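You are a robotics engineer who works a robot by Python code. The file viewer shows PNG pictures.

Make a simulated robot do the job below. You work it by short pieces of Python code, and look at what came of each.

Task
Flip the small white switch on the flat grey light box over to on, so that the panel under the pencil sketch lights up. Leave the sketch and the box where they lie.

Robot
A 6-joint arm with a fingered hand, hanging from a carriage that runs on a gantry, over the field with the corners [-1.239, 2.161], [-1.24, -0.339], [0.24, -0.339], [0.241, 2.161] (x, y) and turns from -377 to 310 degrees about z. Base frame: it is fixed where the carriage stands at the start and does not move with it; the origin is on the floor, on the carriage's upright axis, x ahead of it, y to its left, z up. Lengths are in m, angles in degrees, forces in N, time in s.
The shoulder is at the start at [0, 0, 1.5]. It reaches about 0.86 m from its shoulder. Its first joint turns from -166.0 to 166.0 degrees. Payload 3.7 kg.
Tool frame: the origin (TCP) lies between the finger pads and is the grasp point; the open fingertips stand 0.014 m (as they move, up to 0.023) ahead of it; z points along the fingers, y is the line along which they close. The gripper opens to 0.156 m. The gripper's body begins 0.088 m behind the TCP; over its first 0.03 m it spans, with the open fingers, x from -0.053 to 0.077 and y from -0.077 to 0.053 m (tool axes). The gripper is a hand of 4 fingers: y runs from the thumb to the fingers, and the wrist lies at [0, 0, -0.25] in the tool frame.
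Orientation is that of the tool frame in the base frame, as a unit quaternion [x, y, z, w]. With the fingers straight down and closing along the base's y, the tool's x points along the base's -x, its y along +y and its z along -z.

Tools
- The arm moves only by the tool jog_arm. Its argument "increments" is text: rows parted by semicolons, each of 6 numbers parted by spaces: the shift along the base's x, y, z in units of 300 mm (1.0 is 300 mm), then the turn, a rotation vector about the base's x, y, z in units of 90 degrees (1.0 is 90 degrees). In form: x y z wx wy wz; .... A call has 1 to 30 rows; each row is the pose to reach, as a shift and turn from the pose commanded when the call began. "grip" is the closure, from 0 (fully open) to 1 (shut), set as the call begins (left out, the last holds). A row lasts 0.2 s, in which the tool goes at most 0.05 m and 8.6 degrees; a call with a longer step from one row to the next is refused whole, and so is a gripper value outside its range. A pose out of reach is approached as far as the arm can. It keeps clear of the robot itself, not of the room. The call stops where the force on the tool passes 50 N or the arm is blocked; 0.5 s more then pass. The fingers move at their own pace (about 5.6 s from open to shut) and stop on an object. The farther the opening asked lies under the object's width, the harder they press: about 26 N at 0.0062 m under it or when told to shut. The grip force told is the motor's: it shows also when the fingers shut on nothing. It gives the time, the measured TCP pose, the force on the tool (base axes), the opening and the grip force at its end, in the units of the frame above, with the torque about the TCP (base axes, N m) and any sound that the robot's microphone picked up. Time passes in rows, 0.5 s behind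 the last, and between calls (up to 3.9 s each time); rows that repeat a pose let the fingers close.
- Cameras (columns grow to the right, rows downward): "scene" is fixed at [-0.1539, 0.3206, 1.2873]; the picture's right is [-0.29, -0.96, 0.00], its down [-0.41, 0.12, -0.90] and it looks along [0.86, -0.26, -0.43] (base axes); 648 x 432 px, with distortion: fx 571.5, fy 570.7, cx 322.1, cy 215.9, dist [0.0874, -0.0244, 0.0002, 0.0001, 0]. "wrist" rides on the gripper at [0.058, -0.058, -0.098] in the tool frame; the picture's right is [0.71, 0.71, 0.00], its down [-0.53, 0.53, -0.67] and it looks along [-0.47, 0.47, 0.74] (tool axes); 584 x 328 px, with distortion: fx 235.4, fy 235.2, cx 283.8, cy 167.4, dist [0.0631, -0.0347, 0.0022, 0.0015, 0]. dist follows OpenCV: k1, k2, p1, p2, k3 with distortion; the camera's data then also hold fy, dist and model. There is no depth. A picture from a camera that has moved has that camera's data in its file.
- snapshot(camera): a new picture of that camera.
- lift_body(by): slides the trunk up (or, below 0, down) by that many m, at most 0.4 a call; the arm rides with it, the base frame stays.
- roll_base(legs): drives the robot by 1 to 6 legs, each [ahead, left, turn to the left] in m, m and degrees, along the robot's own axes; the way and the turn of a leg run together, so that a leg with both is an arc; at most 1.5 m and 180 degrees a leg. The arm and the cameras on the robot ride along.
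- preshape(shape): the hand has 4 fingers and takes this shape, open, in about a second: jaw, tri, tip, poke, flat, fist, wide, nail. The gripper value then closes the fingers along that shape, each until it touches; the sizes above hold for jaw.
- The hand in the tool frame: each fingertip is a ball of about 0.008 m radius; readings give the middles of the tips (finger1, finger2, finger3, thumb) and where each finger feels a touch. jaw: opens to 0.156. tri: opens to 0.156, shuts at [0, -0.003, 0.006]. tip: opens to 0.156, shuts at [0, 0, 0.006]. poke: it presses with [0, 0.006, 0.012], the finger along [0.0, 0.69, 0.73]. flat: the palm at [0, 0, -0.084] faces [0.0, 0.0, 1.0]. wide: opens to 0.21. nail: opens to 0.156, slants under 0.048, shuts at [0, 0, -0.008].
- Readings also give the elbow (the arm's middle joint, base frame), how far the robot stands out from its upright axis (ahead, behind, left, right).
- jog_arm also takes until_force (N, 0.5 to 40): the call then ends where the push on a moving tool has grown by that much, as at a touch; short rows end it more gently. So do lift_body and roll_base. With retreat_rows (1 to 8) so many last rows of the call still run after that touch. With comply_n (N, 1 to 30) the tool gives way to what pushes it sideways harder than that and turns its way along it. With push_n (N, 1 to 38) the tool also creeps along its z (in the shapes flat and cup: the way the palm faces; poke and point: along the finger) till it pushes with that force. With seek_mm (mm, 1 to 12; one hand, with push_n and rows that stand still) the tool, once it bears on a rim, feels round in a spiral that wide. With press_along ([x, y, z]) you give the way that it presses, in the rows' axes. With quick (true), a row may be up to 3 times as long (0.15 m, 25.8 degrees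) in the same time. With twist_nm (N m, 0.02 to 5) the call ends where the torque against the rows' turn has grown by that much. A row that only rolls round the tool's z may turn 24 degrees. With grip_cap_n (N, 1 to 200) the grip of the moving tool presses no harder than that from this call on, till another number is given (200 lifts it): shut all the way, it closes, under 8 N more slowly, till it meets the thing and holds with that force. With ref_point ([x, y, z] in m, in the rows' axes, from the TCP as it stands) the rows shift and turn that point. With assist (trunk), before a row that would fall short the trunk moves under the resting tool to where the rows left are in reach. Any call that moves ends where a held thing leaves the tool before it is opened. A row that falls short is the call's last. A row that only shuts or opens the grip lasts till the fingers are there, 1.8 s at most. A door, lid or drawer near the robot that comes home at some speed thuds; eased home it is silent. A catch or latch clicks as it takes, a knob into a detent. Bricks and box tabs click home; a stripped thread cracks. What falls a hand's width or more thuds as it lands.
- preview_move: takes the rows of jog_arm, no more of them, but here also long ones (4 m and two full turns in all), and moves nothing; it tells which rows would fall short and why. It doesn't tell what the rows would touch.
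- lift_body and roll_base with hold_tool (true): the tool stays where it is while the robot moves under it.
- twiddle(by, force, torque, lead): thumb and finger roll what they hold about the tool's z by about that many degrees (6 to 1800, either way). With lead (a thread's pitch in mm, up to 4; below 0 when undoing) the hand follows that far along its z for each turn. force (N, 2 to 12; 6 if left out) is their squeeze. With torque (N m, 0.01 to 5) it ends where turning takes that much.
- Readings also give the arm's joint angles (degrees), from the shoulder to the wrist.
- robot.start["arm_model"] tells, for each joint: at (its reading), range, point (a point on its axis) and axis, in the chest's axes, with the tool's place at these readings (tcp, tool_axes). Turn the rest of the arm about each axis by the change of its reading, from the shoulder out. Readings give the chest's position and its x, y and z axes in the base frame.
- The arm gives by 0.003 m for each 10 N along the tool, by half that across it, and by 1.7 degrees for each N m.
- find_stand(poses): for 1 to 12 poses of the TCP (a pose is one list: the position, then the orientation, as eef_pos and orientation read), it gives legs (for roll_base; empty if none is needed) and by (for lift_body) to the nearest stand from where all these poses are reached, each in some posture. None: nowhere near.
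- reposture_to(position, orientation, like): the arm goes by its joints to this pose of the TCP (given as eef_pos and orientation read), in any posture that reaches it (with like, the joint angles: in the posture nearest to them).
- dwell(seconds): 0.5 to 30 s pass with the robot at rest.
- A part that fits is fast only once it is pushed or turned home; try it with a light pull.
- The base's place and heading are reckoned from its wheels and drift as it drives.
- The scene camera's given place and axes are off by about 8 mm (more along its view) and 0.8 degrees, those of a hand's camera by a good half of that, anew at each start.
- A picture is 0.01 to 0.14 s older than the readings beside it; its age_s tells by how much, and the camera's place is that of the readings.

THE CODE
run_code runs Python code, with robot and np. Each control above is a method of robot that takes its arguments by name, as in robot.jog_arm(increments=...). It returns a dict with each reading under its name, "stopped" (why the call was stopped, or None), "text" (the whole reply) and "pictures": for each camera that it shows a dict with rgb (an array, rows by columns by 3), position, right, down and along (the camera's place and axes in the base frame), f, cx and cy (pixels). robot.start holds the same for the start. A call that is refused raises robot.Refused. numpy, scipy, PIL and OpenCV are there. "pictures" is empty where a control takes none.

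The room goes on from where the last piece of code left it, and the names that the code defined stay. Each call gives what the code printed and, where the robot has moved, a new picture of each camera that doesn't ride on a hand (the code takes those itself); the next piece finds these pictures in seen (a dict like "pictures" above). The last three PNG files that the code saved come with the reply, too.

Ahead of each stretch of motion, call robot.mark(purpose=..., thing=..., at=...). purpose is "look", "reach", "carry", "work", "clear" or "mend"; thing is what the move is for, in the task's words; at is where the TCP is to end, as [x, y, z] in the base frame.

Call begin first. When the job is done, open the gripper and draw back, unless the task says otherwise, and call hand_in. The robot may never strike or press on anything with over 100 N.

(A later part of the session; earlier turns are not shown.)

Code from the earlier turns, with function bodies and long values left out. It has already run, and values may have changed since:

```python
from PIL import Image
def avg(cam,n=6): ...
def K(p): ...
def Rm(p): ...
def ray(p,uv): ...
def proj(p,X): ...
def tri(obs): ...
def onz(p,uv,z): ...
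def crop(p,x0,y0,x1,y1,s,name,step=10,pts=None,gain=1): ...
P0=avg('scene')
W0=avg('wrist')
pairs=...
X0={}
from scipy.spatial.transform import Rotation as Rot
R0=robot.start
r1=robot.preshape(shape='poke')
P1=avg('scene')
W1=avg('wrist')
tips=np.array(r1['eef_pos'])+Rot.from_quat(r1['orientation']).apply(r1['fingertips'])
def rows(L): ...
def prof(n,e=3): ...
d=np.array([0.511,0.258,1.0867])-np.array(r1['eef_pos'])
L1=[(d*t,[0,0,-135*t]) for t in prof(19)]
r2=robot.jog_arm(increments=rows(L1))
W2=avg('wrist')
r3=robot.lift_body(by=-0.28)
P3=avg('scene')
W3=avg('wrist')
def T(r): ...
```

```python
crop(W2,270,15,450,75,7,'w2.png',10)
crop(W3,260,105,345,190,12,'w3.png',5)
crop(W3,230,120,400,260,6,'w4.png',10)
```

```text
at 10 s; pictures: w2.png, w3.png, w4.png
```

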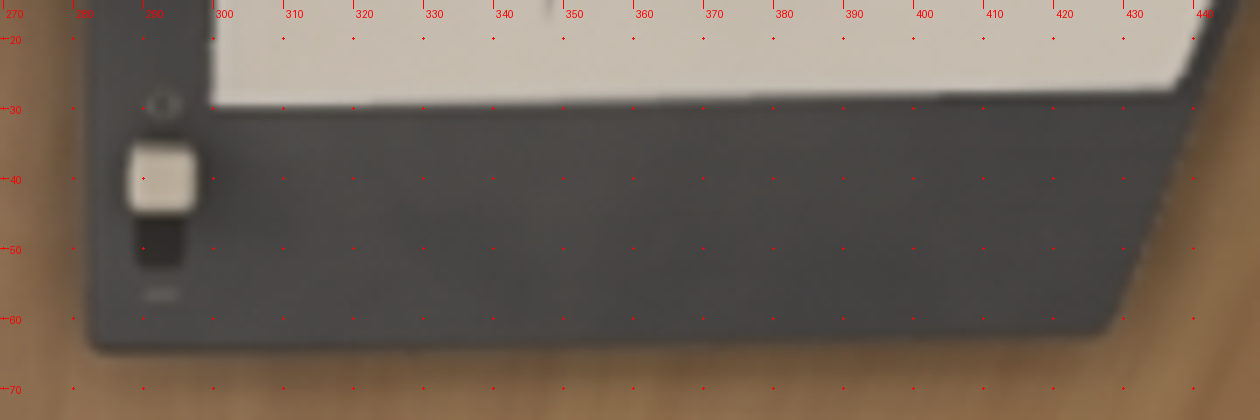

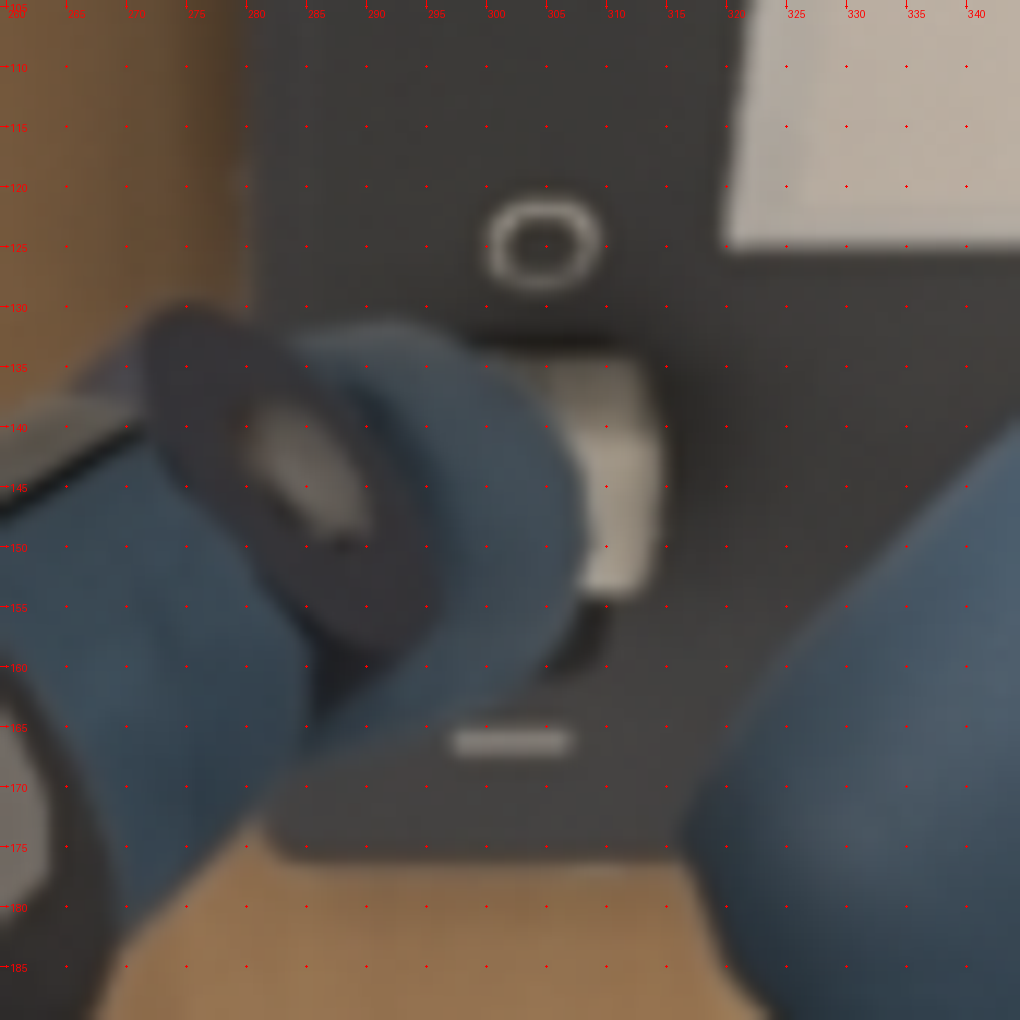

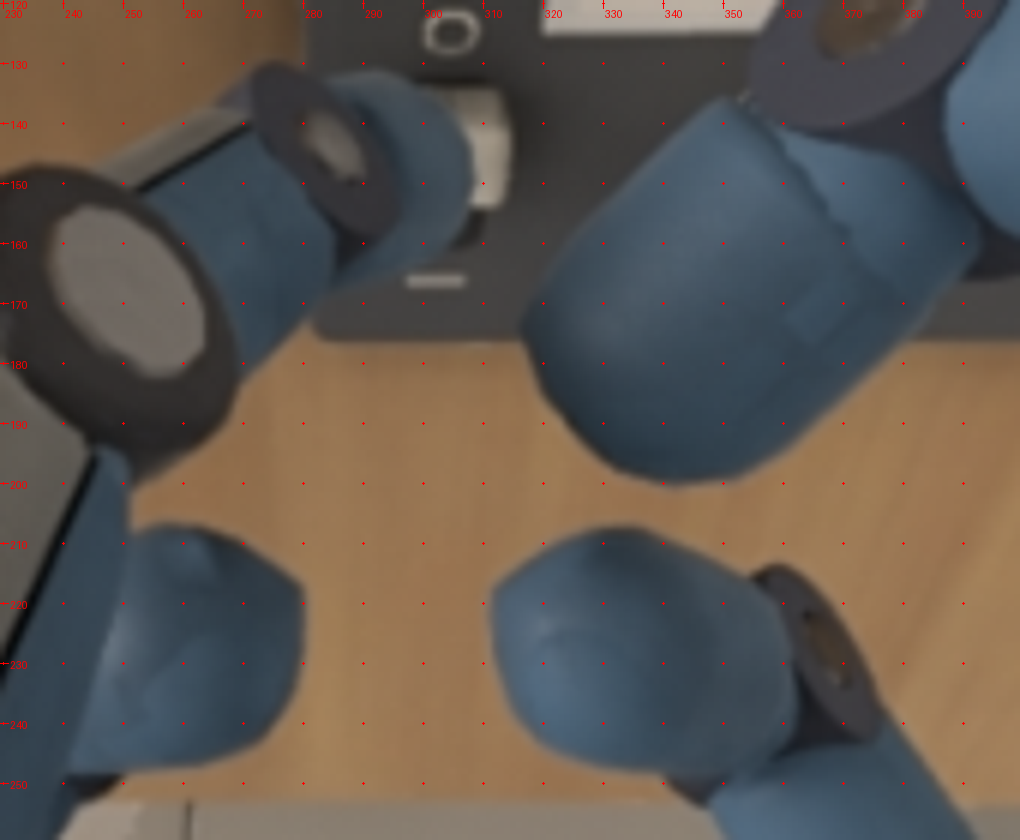

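```python
from scipy.optimize import least_squares
def adj(p,c):
    q=dict(p); R=Rm(p); q['position']=p['position']+R@c[:3]
    R2=R@Rot.from_rotvec(c[3:6]).as_matrix(); q['right'],q['down'],q['along']=R2.T; return q
obs=[]
for k,(a,b) in pairs.items():
    obs+= [('s',P0,k,a,.5),('w',W0,k,b,.5)]
obs+=[('s',P0,'O',(238,351.5),.5),('s',P1,'cab',(374,207),1.2),('w',W1,'cab',(114,136),1.2),('w',W2,'cab',(438.5,191),1.5)]
obs+=[('w',W2,k,uv,.5) for k,uv in dict(O=(292.8,29.4),I=(292.4,56.5),knobtop=(292.7,40.1),paperFR=(299.7,29.7),paperBR=(437.3,27.3),boxFR=(282,64.7),boxBR=(427.8,62.4)).items()]
obs+=[('w',W3,k,uv,.5) for k,uv in dict(O=(304.7,124.9),I=(302,166.3),paperFR=(319.7,125.2)).items()]+[('w',W3,'boxFR',(281.3,176.3),1),('w',W3,'knobtop',(304.7,147.3),1)]
known=[('s',P0,X,uv,1) for X,uv in zip(T(R0),[(448.7,142.3),(353.3,129),(389.6,106.8),(475.8,116.5)])]
known+=[('w',W0,T(R0)[1],(377.5,218.5),1.5),('w',W0,T(R0)[2],(206,219.3),1.5),('s',P1,T(r1)[3],(414.8,122.8),1.2),('s',P3,T(r3)[3],(228.8,332.8),.8),('s',P3,T(r3)[1],(236.8,301),1),('s',P3,T(r3)[2],(241,314),1)]
known+=[('w',W3,T(r3)[3],(292.5,148.5),1.5),('w',W3,T(r3)[1],(331,227.5),2.5),('w',W3,T(r3)[2],(260.5,227),2.5),('w',W3,T(r3)[0],(342,174),3)]
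names=sorted({o[2] for o in obs})
X0['O']=np.array([.513,.245,.755]);X0['cab']=np.array([.895,-.112,.769])
flat=['O','I','paperFR','paperBR','paperFL','paperBL']
def res(x):
    c={'s':x[:6],'w':x[6:12]};Xs=dict(zip(names,x[13:].reshape(-1,3)));e=[]
    for cam,p,k,uv,s in obs: e+=list((proj(adj(p,c[cam]),Xs[k])[0]-uv)/(s*(2 if k.startswith(('box','desk')) else 1)))
    for cam,p,X,uv,s in known: e+=list((proj(adj(p,c[cam]),X)[0]-uv)/s)
    e+=list(x[:3]/[.006,.006,.012])+list(x[3:6]/.01)+list(x[6:9]/[.004,.004,.007])+list(x[9:12]/.007)
    e+=[(Xs[k][2]-x[12])/.0005 for k in flat]
    return np.array(e)
x0=np.r_[np.zeros(12),.755,np.concatenate([X0[k] for k in names])]
sol=least_squares(res,x0,x_scale=.01,loss='soft_l1'); x=sol.x
sd=np.sqrt(np.diag(np.linalg.inv(sol.jac.T@sol.jac)))
print(x[:13].round(4),sd[12],np.sqrt(np.mean(sol.fun**2)))
XS=dict(zip(names,x[13:].reshape(-1,3)))
for k,s in zip(names,sd[13:].reshape(-1,3)): print(k,XS[k].round(4),s.round(4))
print(sol.fun.round(1))
cs,cw=x[:6],x[6:12]; zs=x[12]; zt=XS['knobtop'][2]
for uv in [(288,40),(297.5,40),(292.7,35.4),(292.7,44.8)]: print('knob edge',onz(adj(W2,cw),uv,zt).round(4))
print('slot end',onz(adj(W2,cw),(292.4,52.7),zs).round(4),onz(adj(W3,cw),(305,161),zs).round(4),onz(adj(P0,cs),(261.3,347.3),zs).round(4))
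print('slot start',onz(adj(W3,cw),(305,132),zs).round(4),'knob foot',onz(adj(W3,cw),(305,134),zs).round(4),'top',onz(adj(W3,cw),(310,140.5),zt).round(4),onz(adj(W3,cw),(310,154.2),zt).round(4))
print(T(r3))
```

```text
[-0.0043 -0.0025  0.0012  0.0044  0.0044  0.0047 -0.0033  0.0016  0.0073
  0.0025 -0.0041  0.0088  0.7573] 0.0008225031900269845 0.42880288248474374
I [0.5211 0.2052 0.7573] [0.0005 0.0006 0.0008]
O [0.5211 0.2447 0.7574] [0.0005 0.0006 0.0009]
boxBR [0.7525 0.1905 0.7553] [0.0022 0.0014 0.0026]
boxFR [0.5037 0.1914 0.7554] [0.001  0.001  0.0016]
cab [ 0.8857 -0.1111  0.7794] [0.0047 0.0025 0.0041]
deskBR [0.8814 0.0317 0.7415] [0.0056 0.0021 0.0044]
knobtop [0.521  0.2319 0.7674] [0.0006 0.0006 0.0011]
paperBL [0.7451 0.5428 0.7572] [0.0022 0.0015 0.001 ]
paperBR [0.7452 0.2433 0.7573] [0.001  0.001  0.0009]
paperFL [0.5319 0.5417 0.7574] [0.0019 0.0011 0.001 ]
paperFR [0.5317 0.2441 0.7571] [0.0005 0.0006 0.0008]
[-0.2 -0.4 -0.5  0.5  0.3  0.1  0.3  0.5 -0.1  0.3 -0.6 -0.1  0.  -0.4
  0.5 -0.1 -0.1  0.8 -0.1  0.8  0.1  0.   0.2 -0.2  0.3  0.  -0.1  0.4
  0.4 -0.1  0.2 -0.2 -0.1 -0.1 -0.  -0.1  0.4  0.4 -0.   0.3 -0.1  0.4
 -0.3  0.1  0.3 -0.3  0.  -0.6  0.3  0.1 -0.1 -0.2  0.1  0.   0.3 -0.3
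 -0.1 -0.2  0.  -0.   0.1  0.1 -0.3  0.2 -0.   0.2 -0.2  0.5  0.2  0.3
 -0.1  0.1 -0.3 -0.1  0.   0.5 -0.3 -1.6 -0.2 -1.1 -0.5 -0.9 -0.7 -1.
  0.1 -0.8 -0.6 -0.2  0.8  0.1  0.5  0.5 -0.1  0.  -0.5 -0.  -0.7 -0.4
  0.1  0.4  0.4  0.5 -0.8  0.4  1.   0.4 -0.6  1.3  0.3  0.1 -0.3 -0.1
  0.3 -0.2]
knob edge [0.5133 0.2322 0.7674]
knob edge [0.5283 0.232  0.7674]
knob edge [0.5206 0.2385 0.7674]
knob edge [0.5209 0.2252 0.7674]
slot end [0.5209 0.2106 0.7573] [0.5232 0.2109 0.7573] [0.5209 0.211  0.7573]
slot start [0.5217 0.2386 0.7573] knob foot [0.5218 0.2369 0.7573] top [0.5245 0.2382 0.7674] [0.5253 0.226  0.7674]
[[0.52729259 0.27396478 0.83893992]
 [0.52845906 0.24024172 0.83992687]
 [0.49529297 0.24091523 0.83946088]
 [0.51160566 0.25741373 0.80169998]]
at 10 s; pictures: none, as the robot has not moved
```

```python
robot.mark(purpose='reach',thing='small white switch on the light box',at=[0.5205,0.2515,0.774])
d=np.array([0.5207,0.2515,0])-T(r3)[3]; d[2]=-0.003
L=[(d*t,[0,0,0]) for t in (.5,1)]
pv=robot.preview_move(increments=rows(L))['text'];print(pv); assert 'every row' in pv
r4=robot.jog_arm(increments=rows(L)); print(r4['text'],T(r4)[3])
r5=robot.lift_body(by=float(0.7677-T(r4)[3][2]),until_force=3); print(r5['text'],T(r5)[3])
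P5=avg('scene');W5=avg('wrist')
crop(W5,230,110,380,230,7,'w.png',10,pts=proj(adj(W5,cw),[XS[k] for k in('knobtop','paperFR','I')]+[T(r5)[3]]))
crop(P5,200,305,290,375,12,'s.png',pts=proj(adj(P5,cs),T(r5)))
```

```text
every row is in reach
fingertips at the last pose, as now bent (base frame): [[0.537, 0.268, 0.836], [0.537, 0.235, 0.836], [0.504, 0.236, 0.836], [0.52, 0.252, 0.798]]
time_s: 10.7
eef_pos: [0.5209, 0.2516, 0.8034]
orientation: [0.923, 0.384, -0.001, 0.0]
wrist_force: [-0.3, 0.2, 0.3]
moment: [-0.01, 0.0, -0.02]
width: 0.0001
grip_force: 0.1
shape: poke
fingertips: [[0.0228, -0.0003, -0.0311], [-0.0003, 0.0243, -0.032], [-0.0232, 0.0003, -0.0315], [0.0001, 0.0002, 0.0062]]
joint angles: [-25.5, 60.2, 0.0, 31.5, -1.9, -91.7, 72.4]
elbow: [0.2833, 0.133, 1.0831]
joints allow a turn about the tool's z of: [120.0, -260.0]
trunk travel left (down, up): [-0.287, 0.392]
robot x, y, heading: [0.0016, -0.0006, -0.0]
stands out: [0.587, 0.094, 0.365, 0.094]
chest position: [-0.0005, 0.0005, 1.2205]
chest axes: [[1.0, 0.0, 0.0], [0.0, 1.0, -0.0001], [0.0, 0.0001, 1.0]] [0.5211009  0.25152518 0.79719967]
time_s: 12.9
eef_pos: [0.5194, 0.2512, 0.775]
orientation: [0.923, 0.384, 0.0, 0.0]
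wrist_force: [0.1, -0.3, 0.1]
moment: [-0.02, -0.02, -0.01]
width: 0.0001
grip_force: 0.1
shape: poke
fingertips: [[0.0228, -0.0003, -0.0311], [-0.0003, 0.0243, -0.032], [-0.0232, 0.0003, -0.0315], [0.0001, 0.0002, 0.0062]]
joint angles: [-25.6, 60.0, 0.0, 31.8, -1.5, -91.8, 72.1]
elbow: [0.2801, 0.1305, 1.0489]
trunk travel left (down, up): [-0.258, 0.421]
robot x, y, heading: [0.0016, -0.0006, -0.0]
stands out: [0.587, 0.094, 0.365, 0.094]
chest position: [0.0006, -0.0005, 1.1926]
chest axes: [[1.0, 0.0, 0.0], [0.0, 1.0, 0.0], [0.0, 0.0, 1.0]] [0.51961235 0.25112995 0.7688    ]
at 13 s; pictures: scene, w.png, s.png
```

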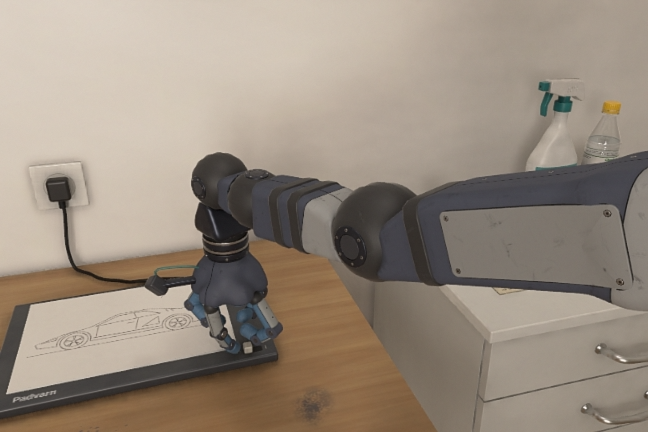

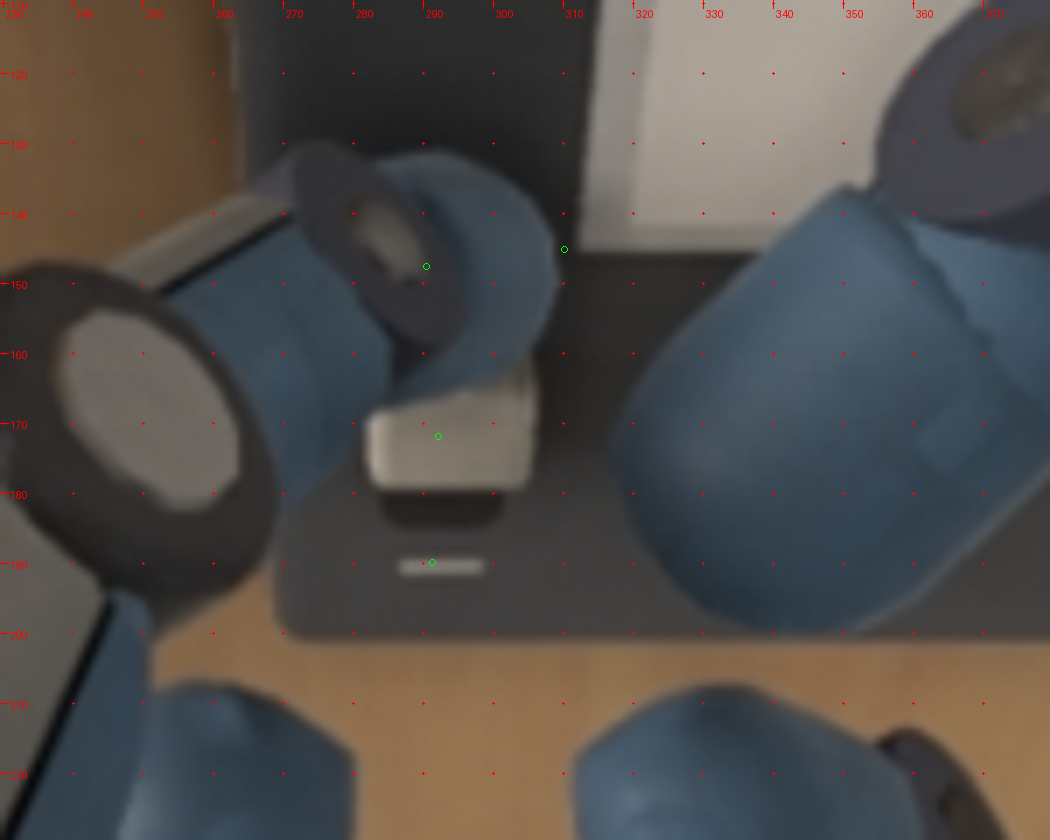

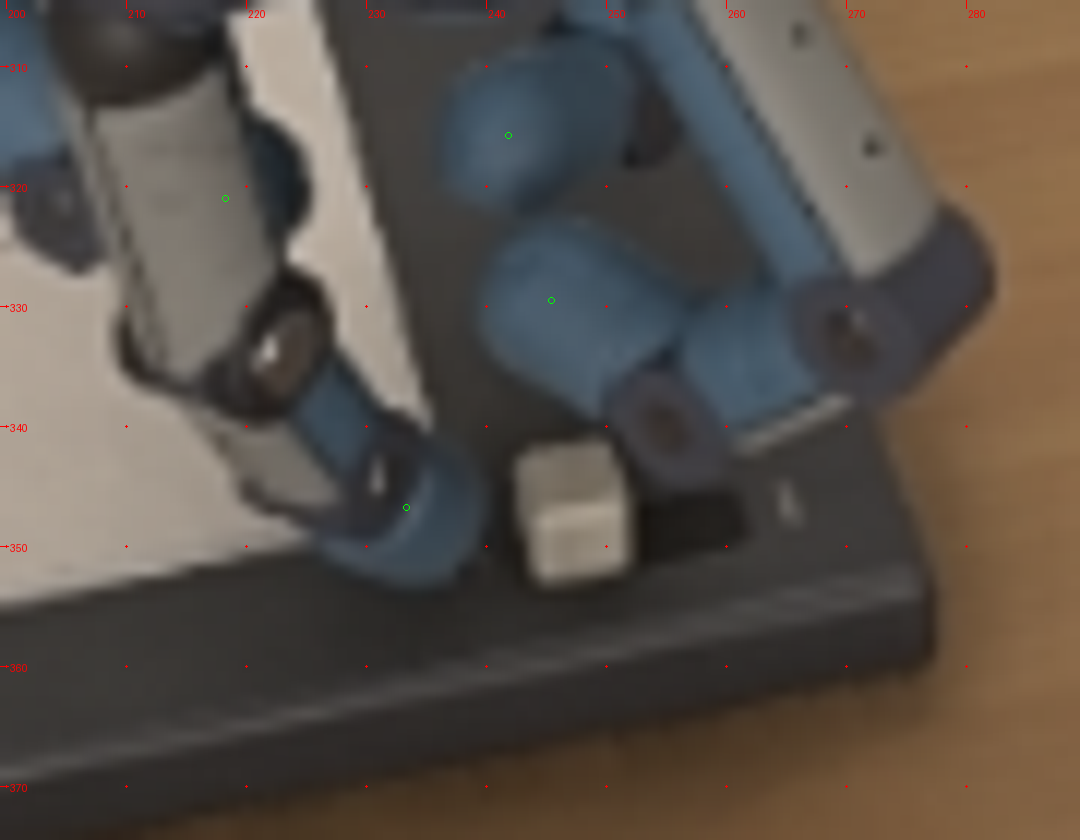

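```python
robot.mark(purpose='work',thing='small white switch on the light box',at=[0.5206,0.233,0.7737])
L=[([0.001*min(1,i/2),-0.002*i,-0.0013*min(1,i/2)],[0,0,0]) for i in range(1,10)]
r6=robot.jog_arm(increments=rows(L),until_force=6); print(r6['text'],T(r6)[3])
P6=avg('scene');W6=avg('wrist')
crop(W6,230,110,380,230,7,'w.png',10,pts=proj(adj(W6,cw),[XS[k] for k in('knobtop','paperFR','I')]+[T(r6)[3]]))
crop(P6,200,305,290,375,12,'s.png',pts=proj(adj(P6,cs),T(r6)))
```

```text
time_s: 15.2
eef_pos: [0.5222, 0.2327, 0.7727]
orientation: [0.923, 0.384, 0.0, 0.001]
wrist_force: [-0.5, 0.3, -0.5]
moment: [0.05, -0.02, 0.0]
width: 0.0001
grip_force: 0.1
shape: poke
fingertips: [[0.0228, -0.0003, -0.0311], [-0.0003, 0.0243, -0.032], [-0.0232, 0.0003, -0.0315], [0.0001, 0.0002, 0.0062]]
joint angles: [-24.1, 57.2, 0.0, 37.2, -1.1, -94.4, 70.1]
elbow: [0.2788, 0.1241, 1.0367]
joints allow a turn about the tool's z of: [130.0, -270.0]
trunk travel left (down, up): [-0.258, 0.421]
robot x, y, heading: [0.0016, -0.0006, -0.0]
stands out: [0.588, 0.094, 0.348, 0.094]
chest position: [0.0006, -0.0005, 1.1927]
chest axes: [[1.0, 0.0, 0.0], [0.0, 1.0, 0.0], [0.0, 0.0, 1.0]]
heard: click [0.52241712 0.2326185  0.7665003 ]
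at 15 s; pictures: scene, w.png, s.png
```

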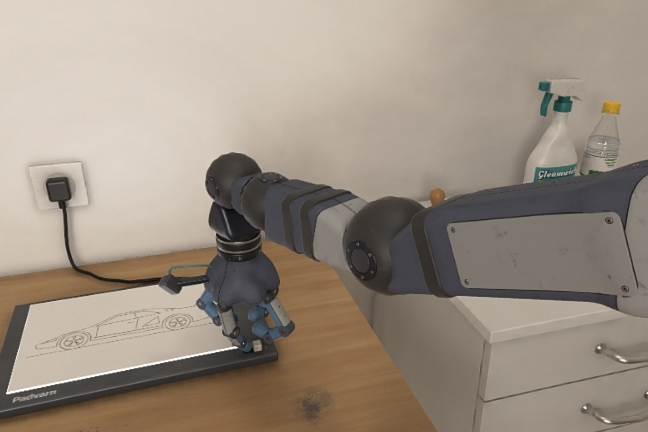

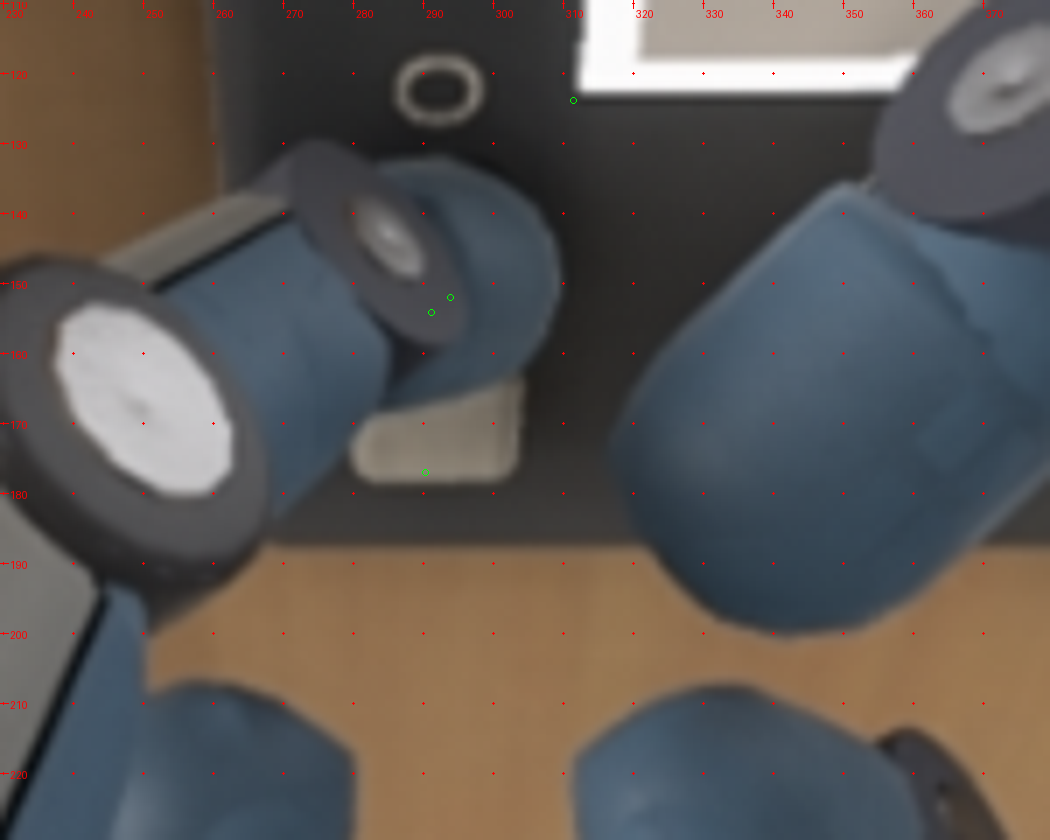

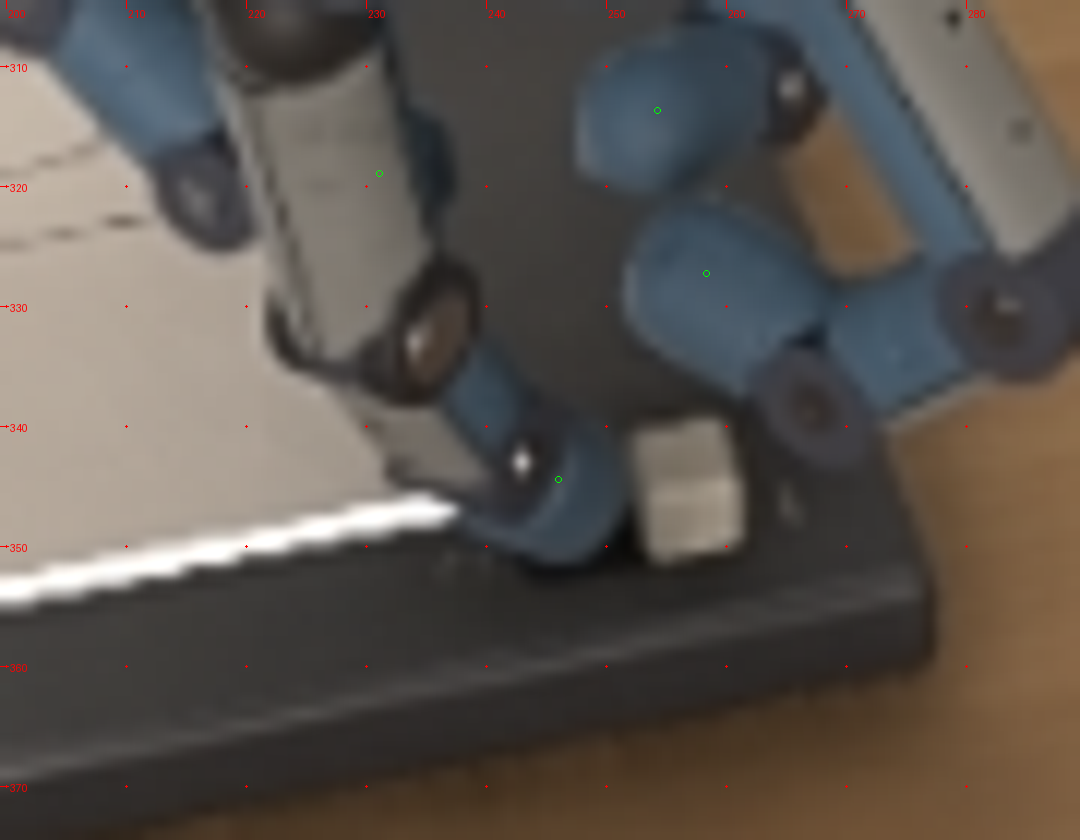

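```python
L=[([0,y,z],[0,0,0]) for y,z in [(.003,.006),(.005,.025),(.005,.06),(.005,.10),(.005,.13),(.005,.14)]]
pv=robot.preview_move(increments=rows(L))['text'];print(pv); assert 'every row' in pv
robot.mark(purpose='clear',thing='small white switch on the light box',at=[0.521,0.238,0.913])
r7=robot.jog_arm(increments=rows(L)); print(r7['text'])
assert r7['stopped'] is None
r8=robot.preshape(shape='jaw'); print(r8['text'])
P8=avg('scene');W8=avg('wrist')
Image.fromarray(np.vstack([P0['rgb'][255:425,0:300],P8['rgb'][255:425,0:300]])).resize((1050,1190),Image.BICUBIC).save('cmp.png')
Image.fromarray(W8['rgb']).resize((1168,656),Image.LANCZOS).save('wrist.png')
```

```text
would fall short: row 6 (row 6: joint 5 at its end (1 is at the shoulder); short by 0.011 m and 0.0 degrees; another posture of the arm reaches the last pose; with assist the robot looks for a place from which the rows are in reach)
fingertips at the last pose, as now bent (base frame): [[0.538, 0.255, 0.945], [0.538, 0.222, 0.945], [0.505, 0.223, 0.945], [0.521, 0.239, 0.907]]
Traceback (most recent call last):
  File "code11", line 2, in <module>
    pv=robot.preview_move(increments=rows(L))['text'];print(pv); assert 'every row' in pv
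                                                                        ^^^^^^^^^^^^^^^^^
AssertionError
at 15 s; pictures: scene
```

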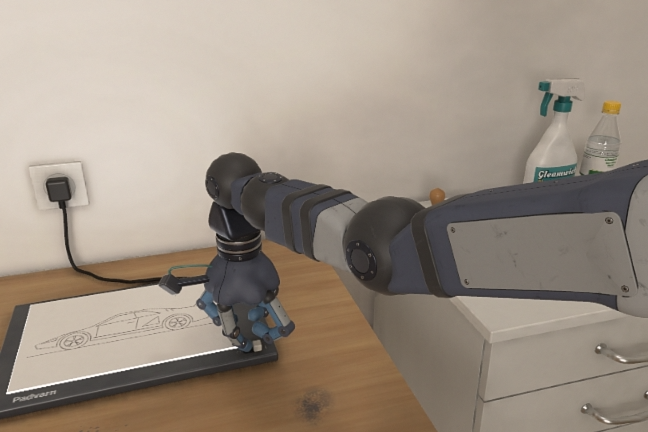

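```python
L=[([0,y,z],[0,0,0]) for y,z in [(.003,.006),(.005,.025),(.005,.06),(.005,.095),(.005,.115)]]
pv=robot.preview_move(increments=rows(L))['text'];print(pv); assert 'every row' in pv
robot.mark(purpose='clear',thing='small white switch on the light box',at=[0.521,0.238,0.888])
r7=robot.jog_arm(increments=rows(L)); print(r7['text'])
assert r7['stopped'] is None
r8=robot.preshape(shape='jaw'); print(r8['text'])
P8=avg('scene');W8=avg('wrist')
Image.fromarray(np.vstack([P0['rgb'][255:425,0:300],P8['rgb'][255:425,0:300]])).resize((1050,1190),Image.BICUBIC).save('cmp.png')
Image.fromarray(W8['rgb']).resize((1168,656),Image.LANCZOS).save('wrist.png')
```

```text
every row is in reach
fingertips at the last pose, as now bent (base frame): [[0.538, 0.255, 0.92], [0.538, 0.222, 0.92], [0.505, 0.223, 0.92], [0.521, 0.239, 0.882]]
time_s: 16.7
eef_pos: [0.5225, 0.2389, 0.8888]
orientation: [0.923, 0.384, 0.0, 0.001]
wrist_force: [-0.7, -1.1, -0.8]
moment: [0.05, 0.0, 0.03]
width: 0.0001
grip_force: 0.0
shape: poke
fingertips: [[0.0228, -0.0003, -0.0311], [-0.0003, 0.0243, -0.032], [-0.0232, 0.0003, -0.0315], [0.0005, -0.0005, 0.0073]]
joint angles: [-24.6, 62.3, 0.0, 51.3, -0.2, -113.6, 69.7]
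elbow: [0.2877, 0.1328, 1.0655]
joints allow a turn about the tool's z of: [100.0, -240.0]
trunk travel left (down, up): [-0.258, 0.421]
robot x, y, heading: [0.0016, -0.0006, -0.0]
stands out: [0.588, 0.094, 0.353, 0.094]
chest position: [0.0006, -0.0005, 1.1926]
chest axes: [[1.0, 0.0, 0.0], [0.0, 1.0, 0.0], [0.0, 0.0, 1.0]]
time_s: 17.6
eef_pos: [0.5225, 0.2388, 0.8887]
orientation: [0.923, 0.384, -0.001, 0.001]
wrist_force: [-0.3, -0.3, 0.5]
moment: [0.04, 0.0, 0.04]
width: 0.1532
grip_force: 0.2
shape: jaw
fingertips: [[0.084, 0.001, 0.0074], [0.0006, 0.0829, 0.0069], [-0.0826, 0.0002, 0.0072], [0.0, -0.0847, 0.0073]]
joint angles: [-24.6, 62.2, 0.0, 51.3, -0.2, -113.6, 69.7]
elbow: [0.2877, 0.1328, 1.0655]
trunk travel left (down, up): [-0.258, 0.421]
robot x, y, heading: [0.0016, -0.0006, -0.0]
stands out: [0.594, 0.094, 0.353, 0.094]
chest position: [0.0006, -0.0005, 1.1927]
chest axes: [[1.0, 0.0, 0.0], [0.0, 1.0, 0.0], [0.0, 0.0, 1.0]]
at 18 s; pictures: scene, cmp.png, wrist.png
```

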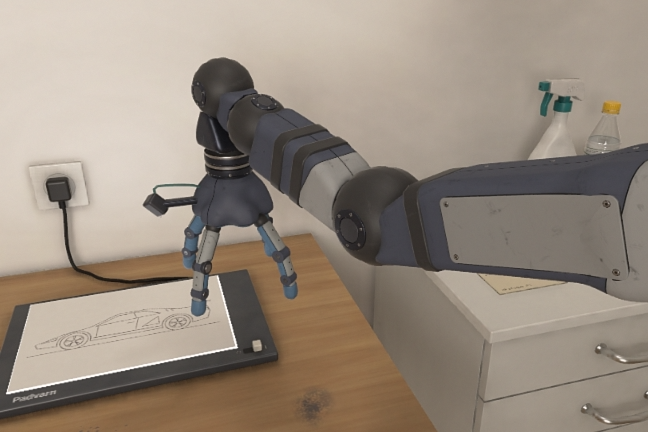

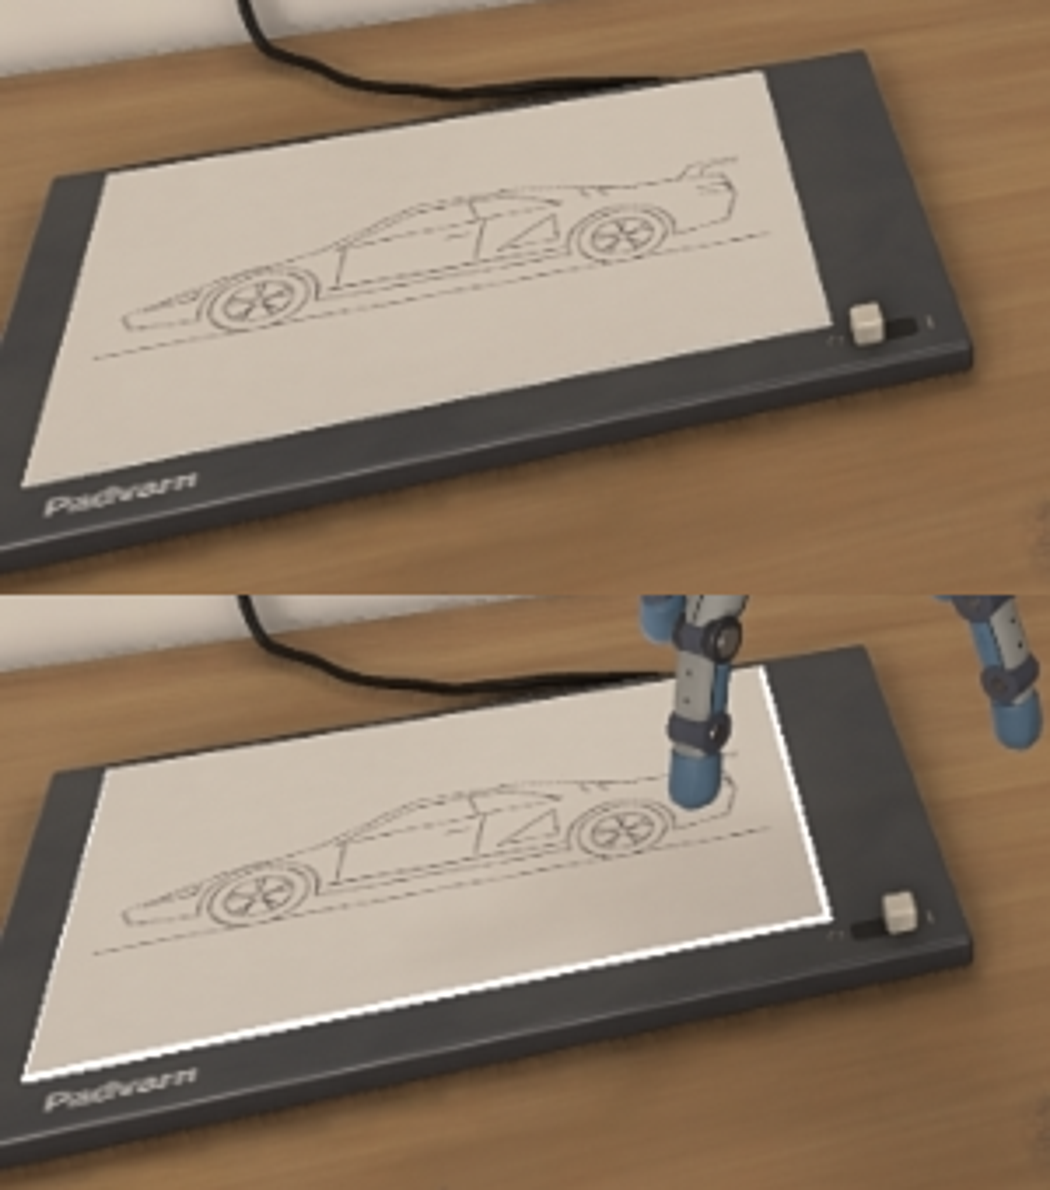

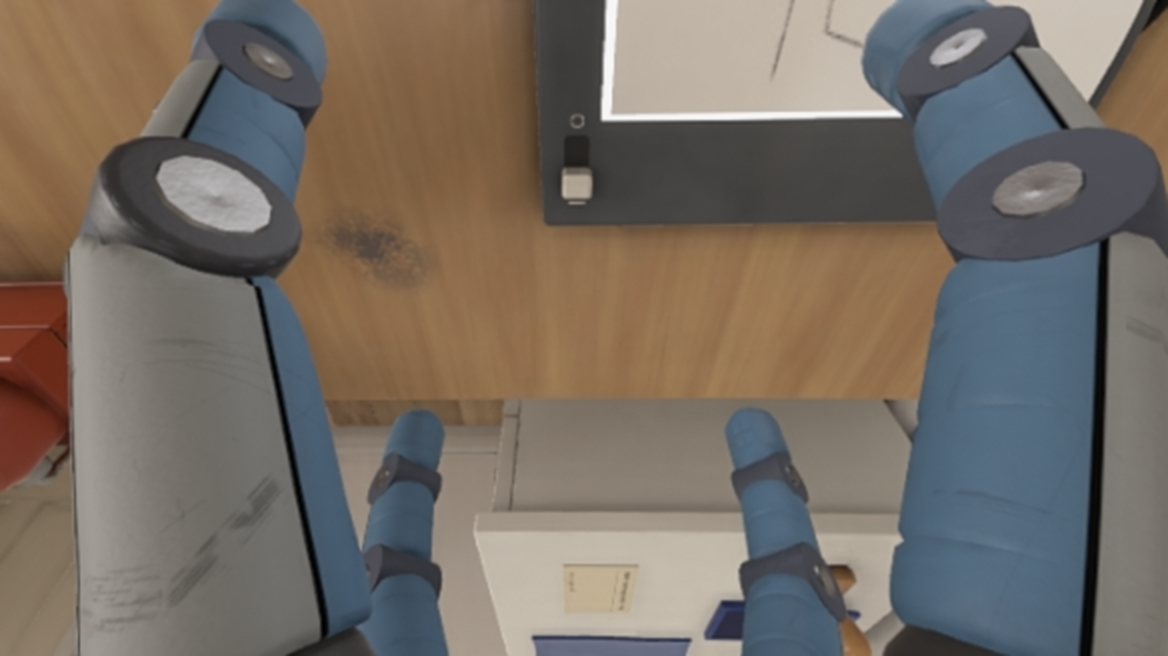

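Request:
hand_in()

```text
Handed in.
```

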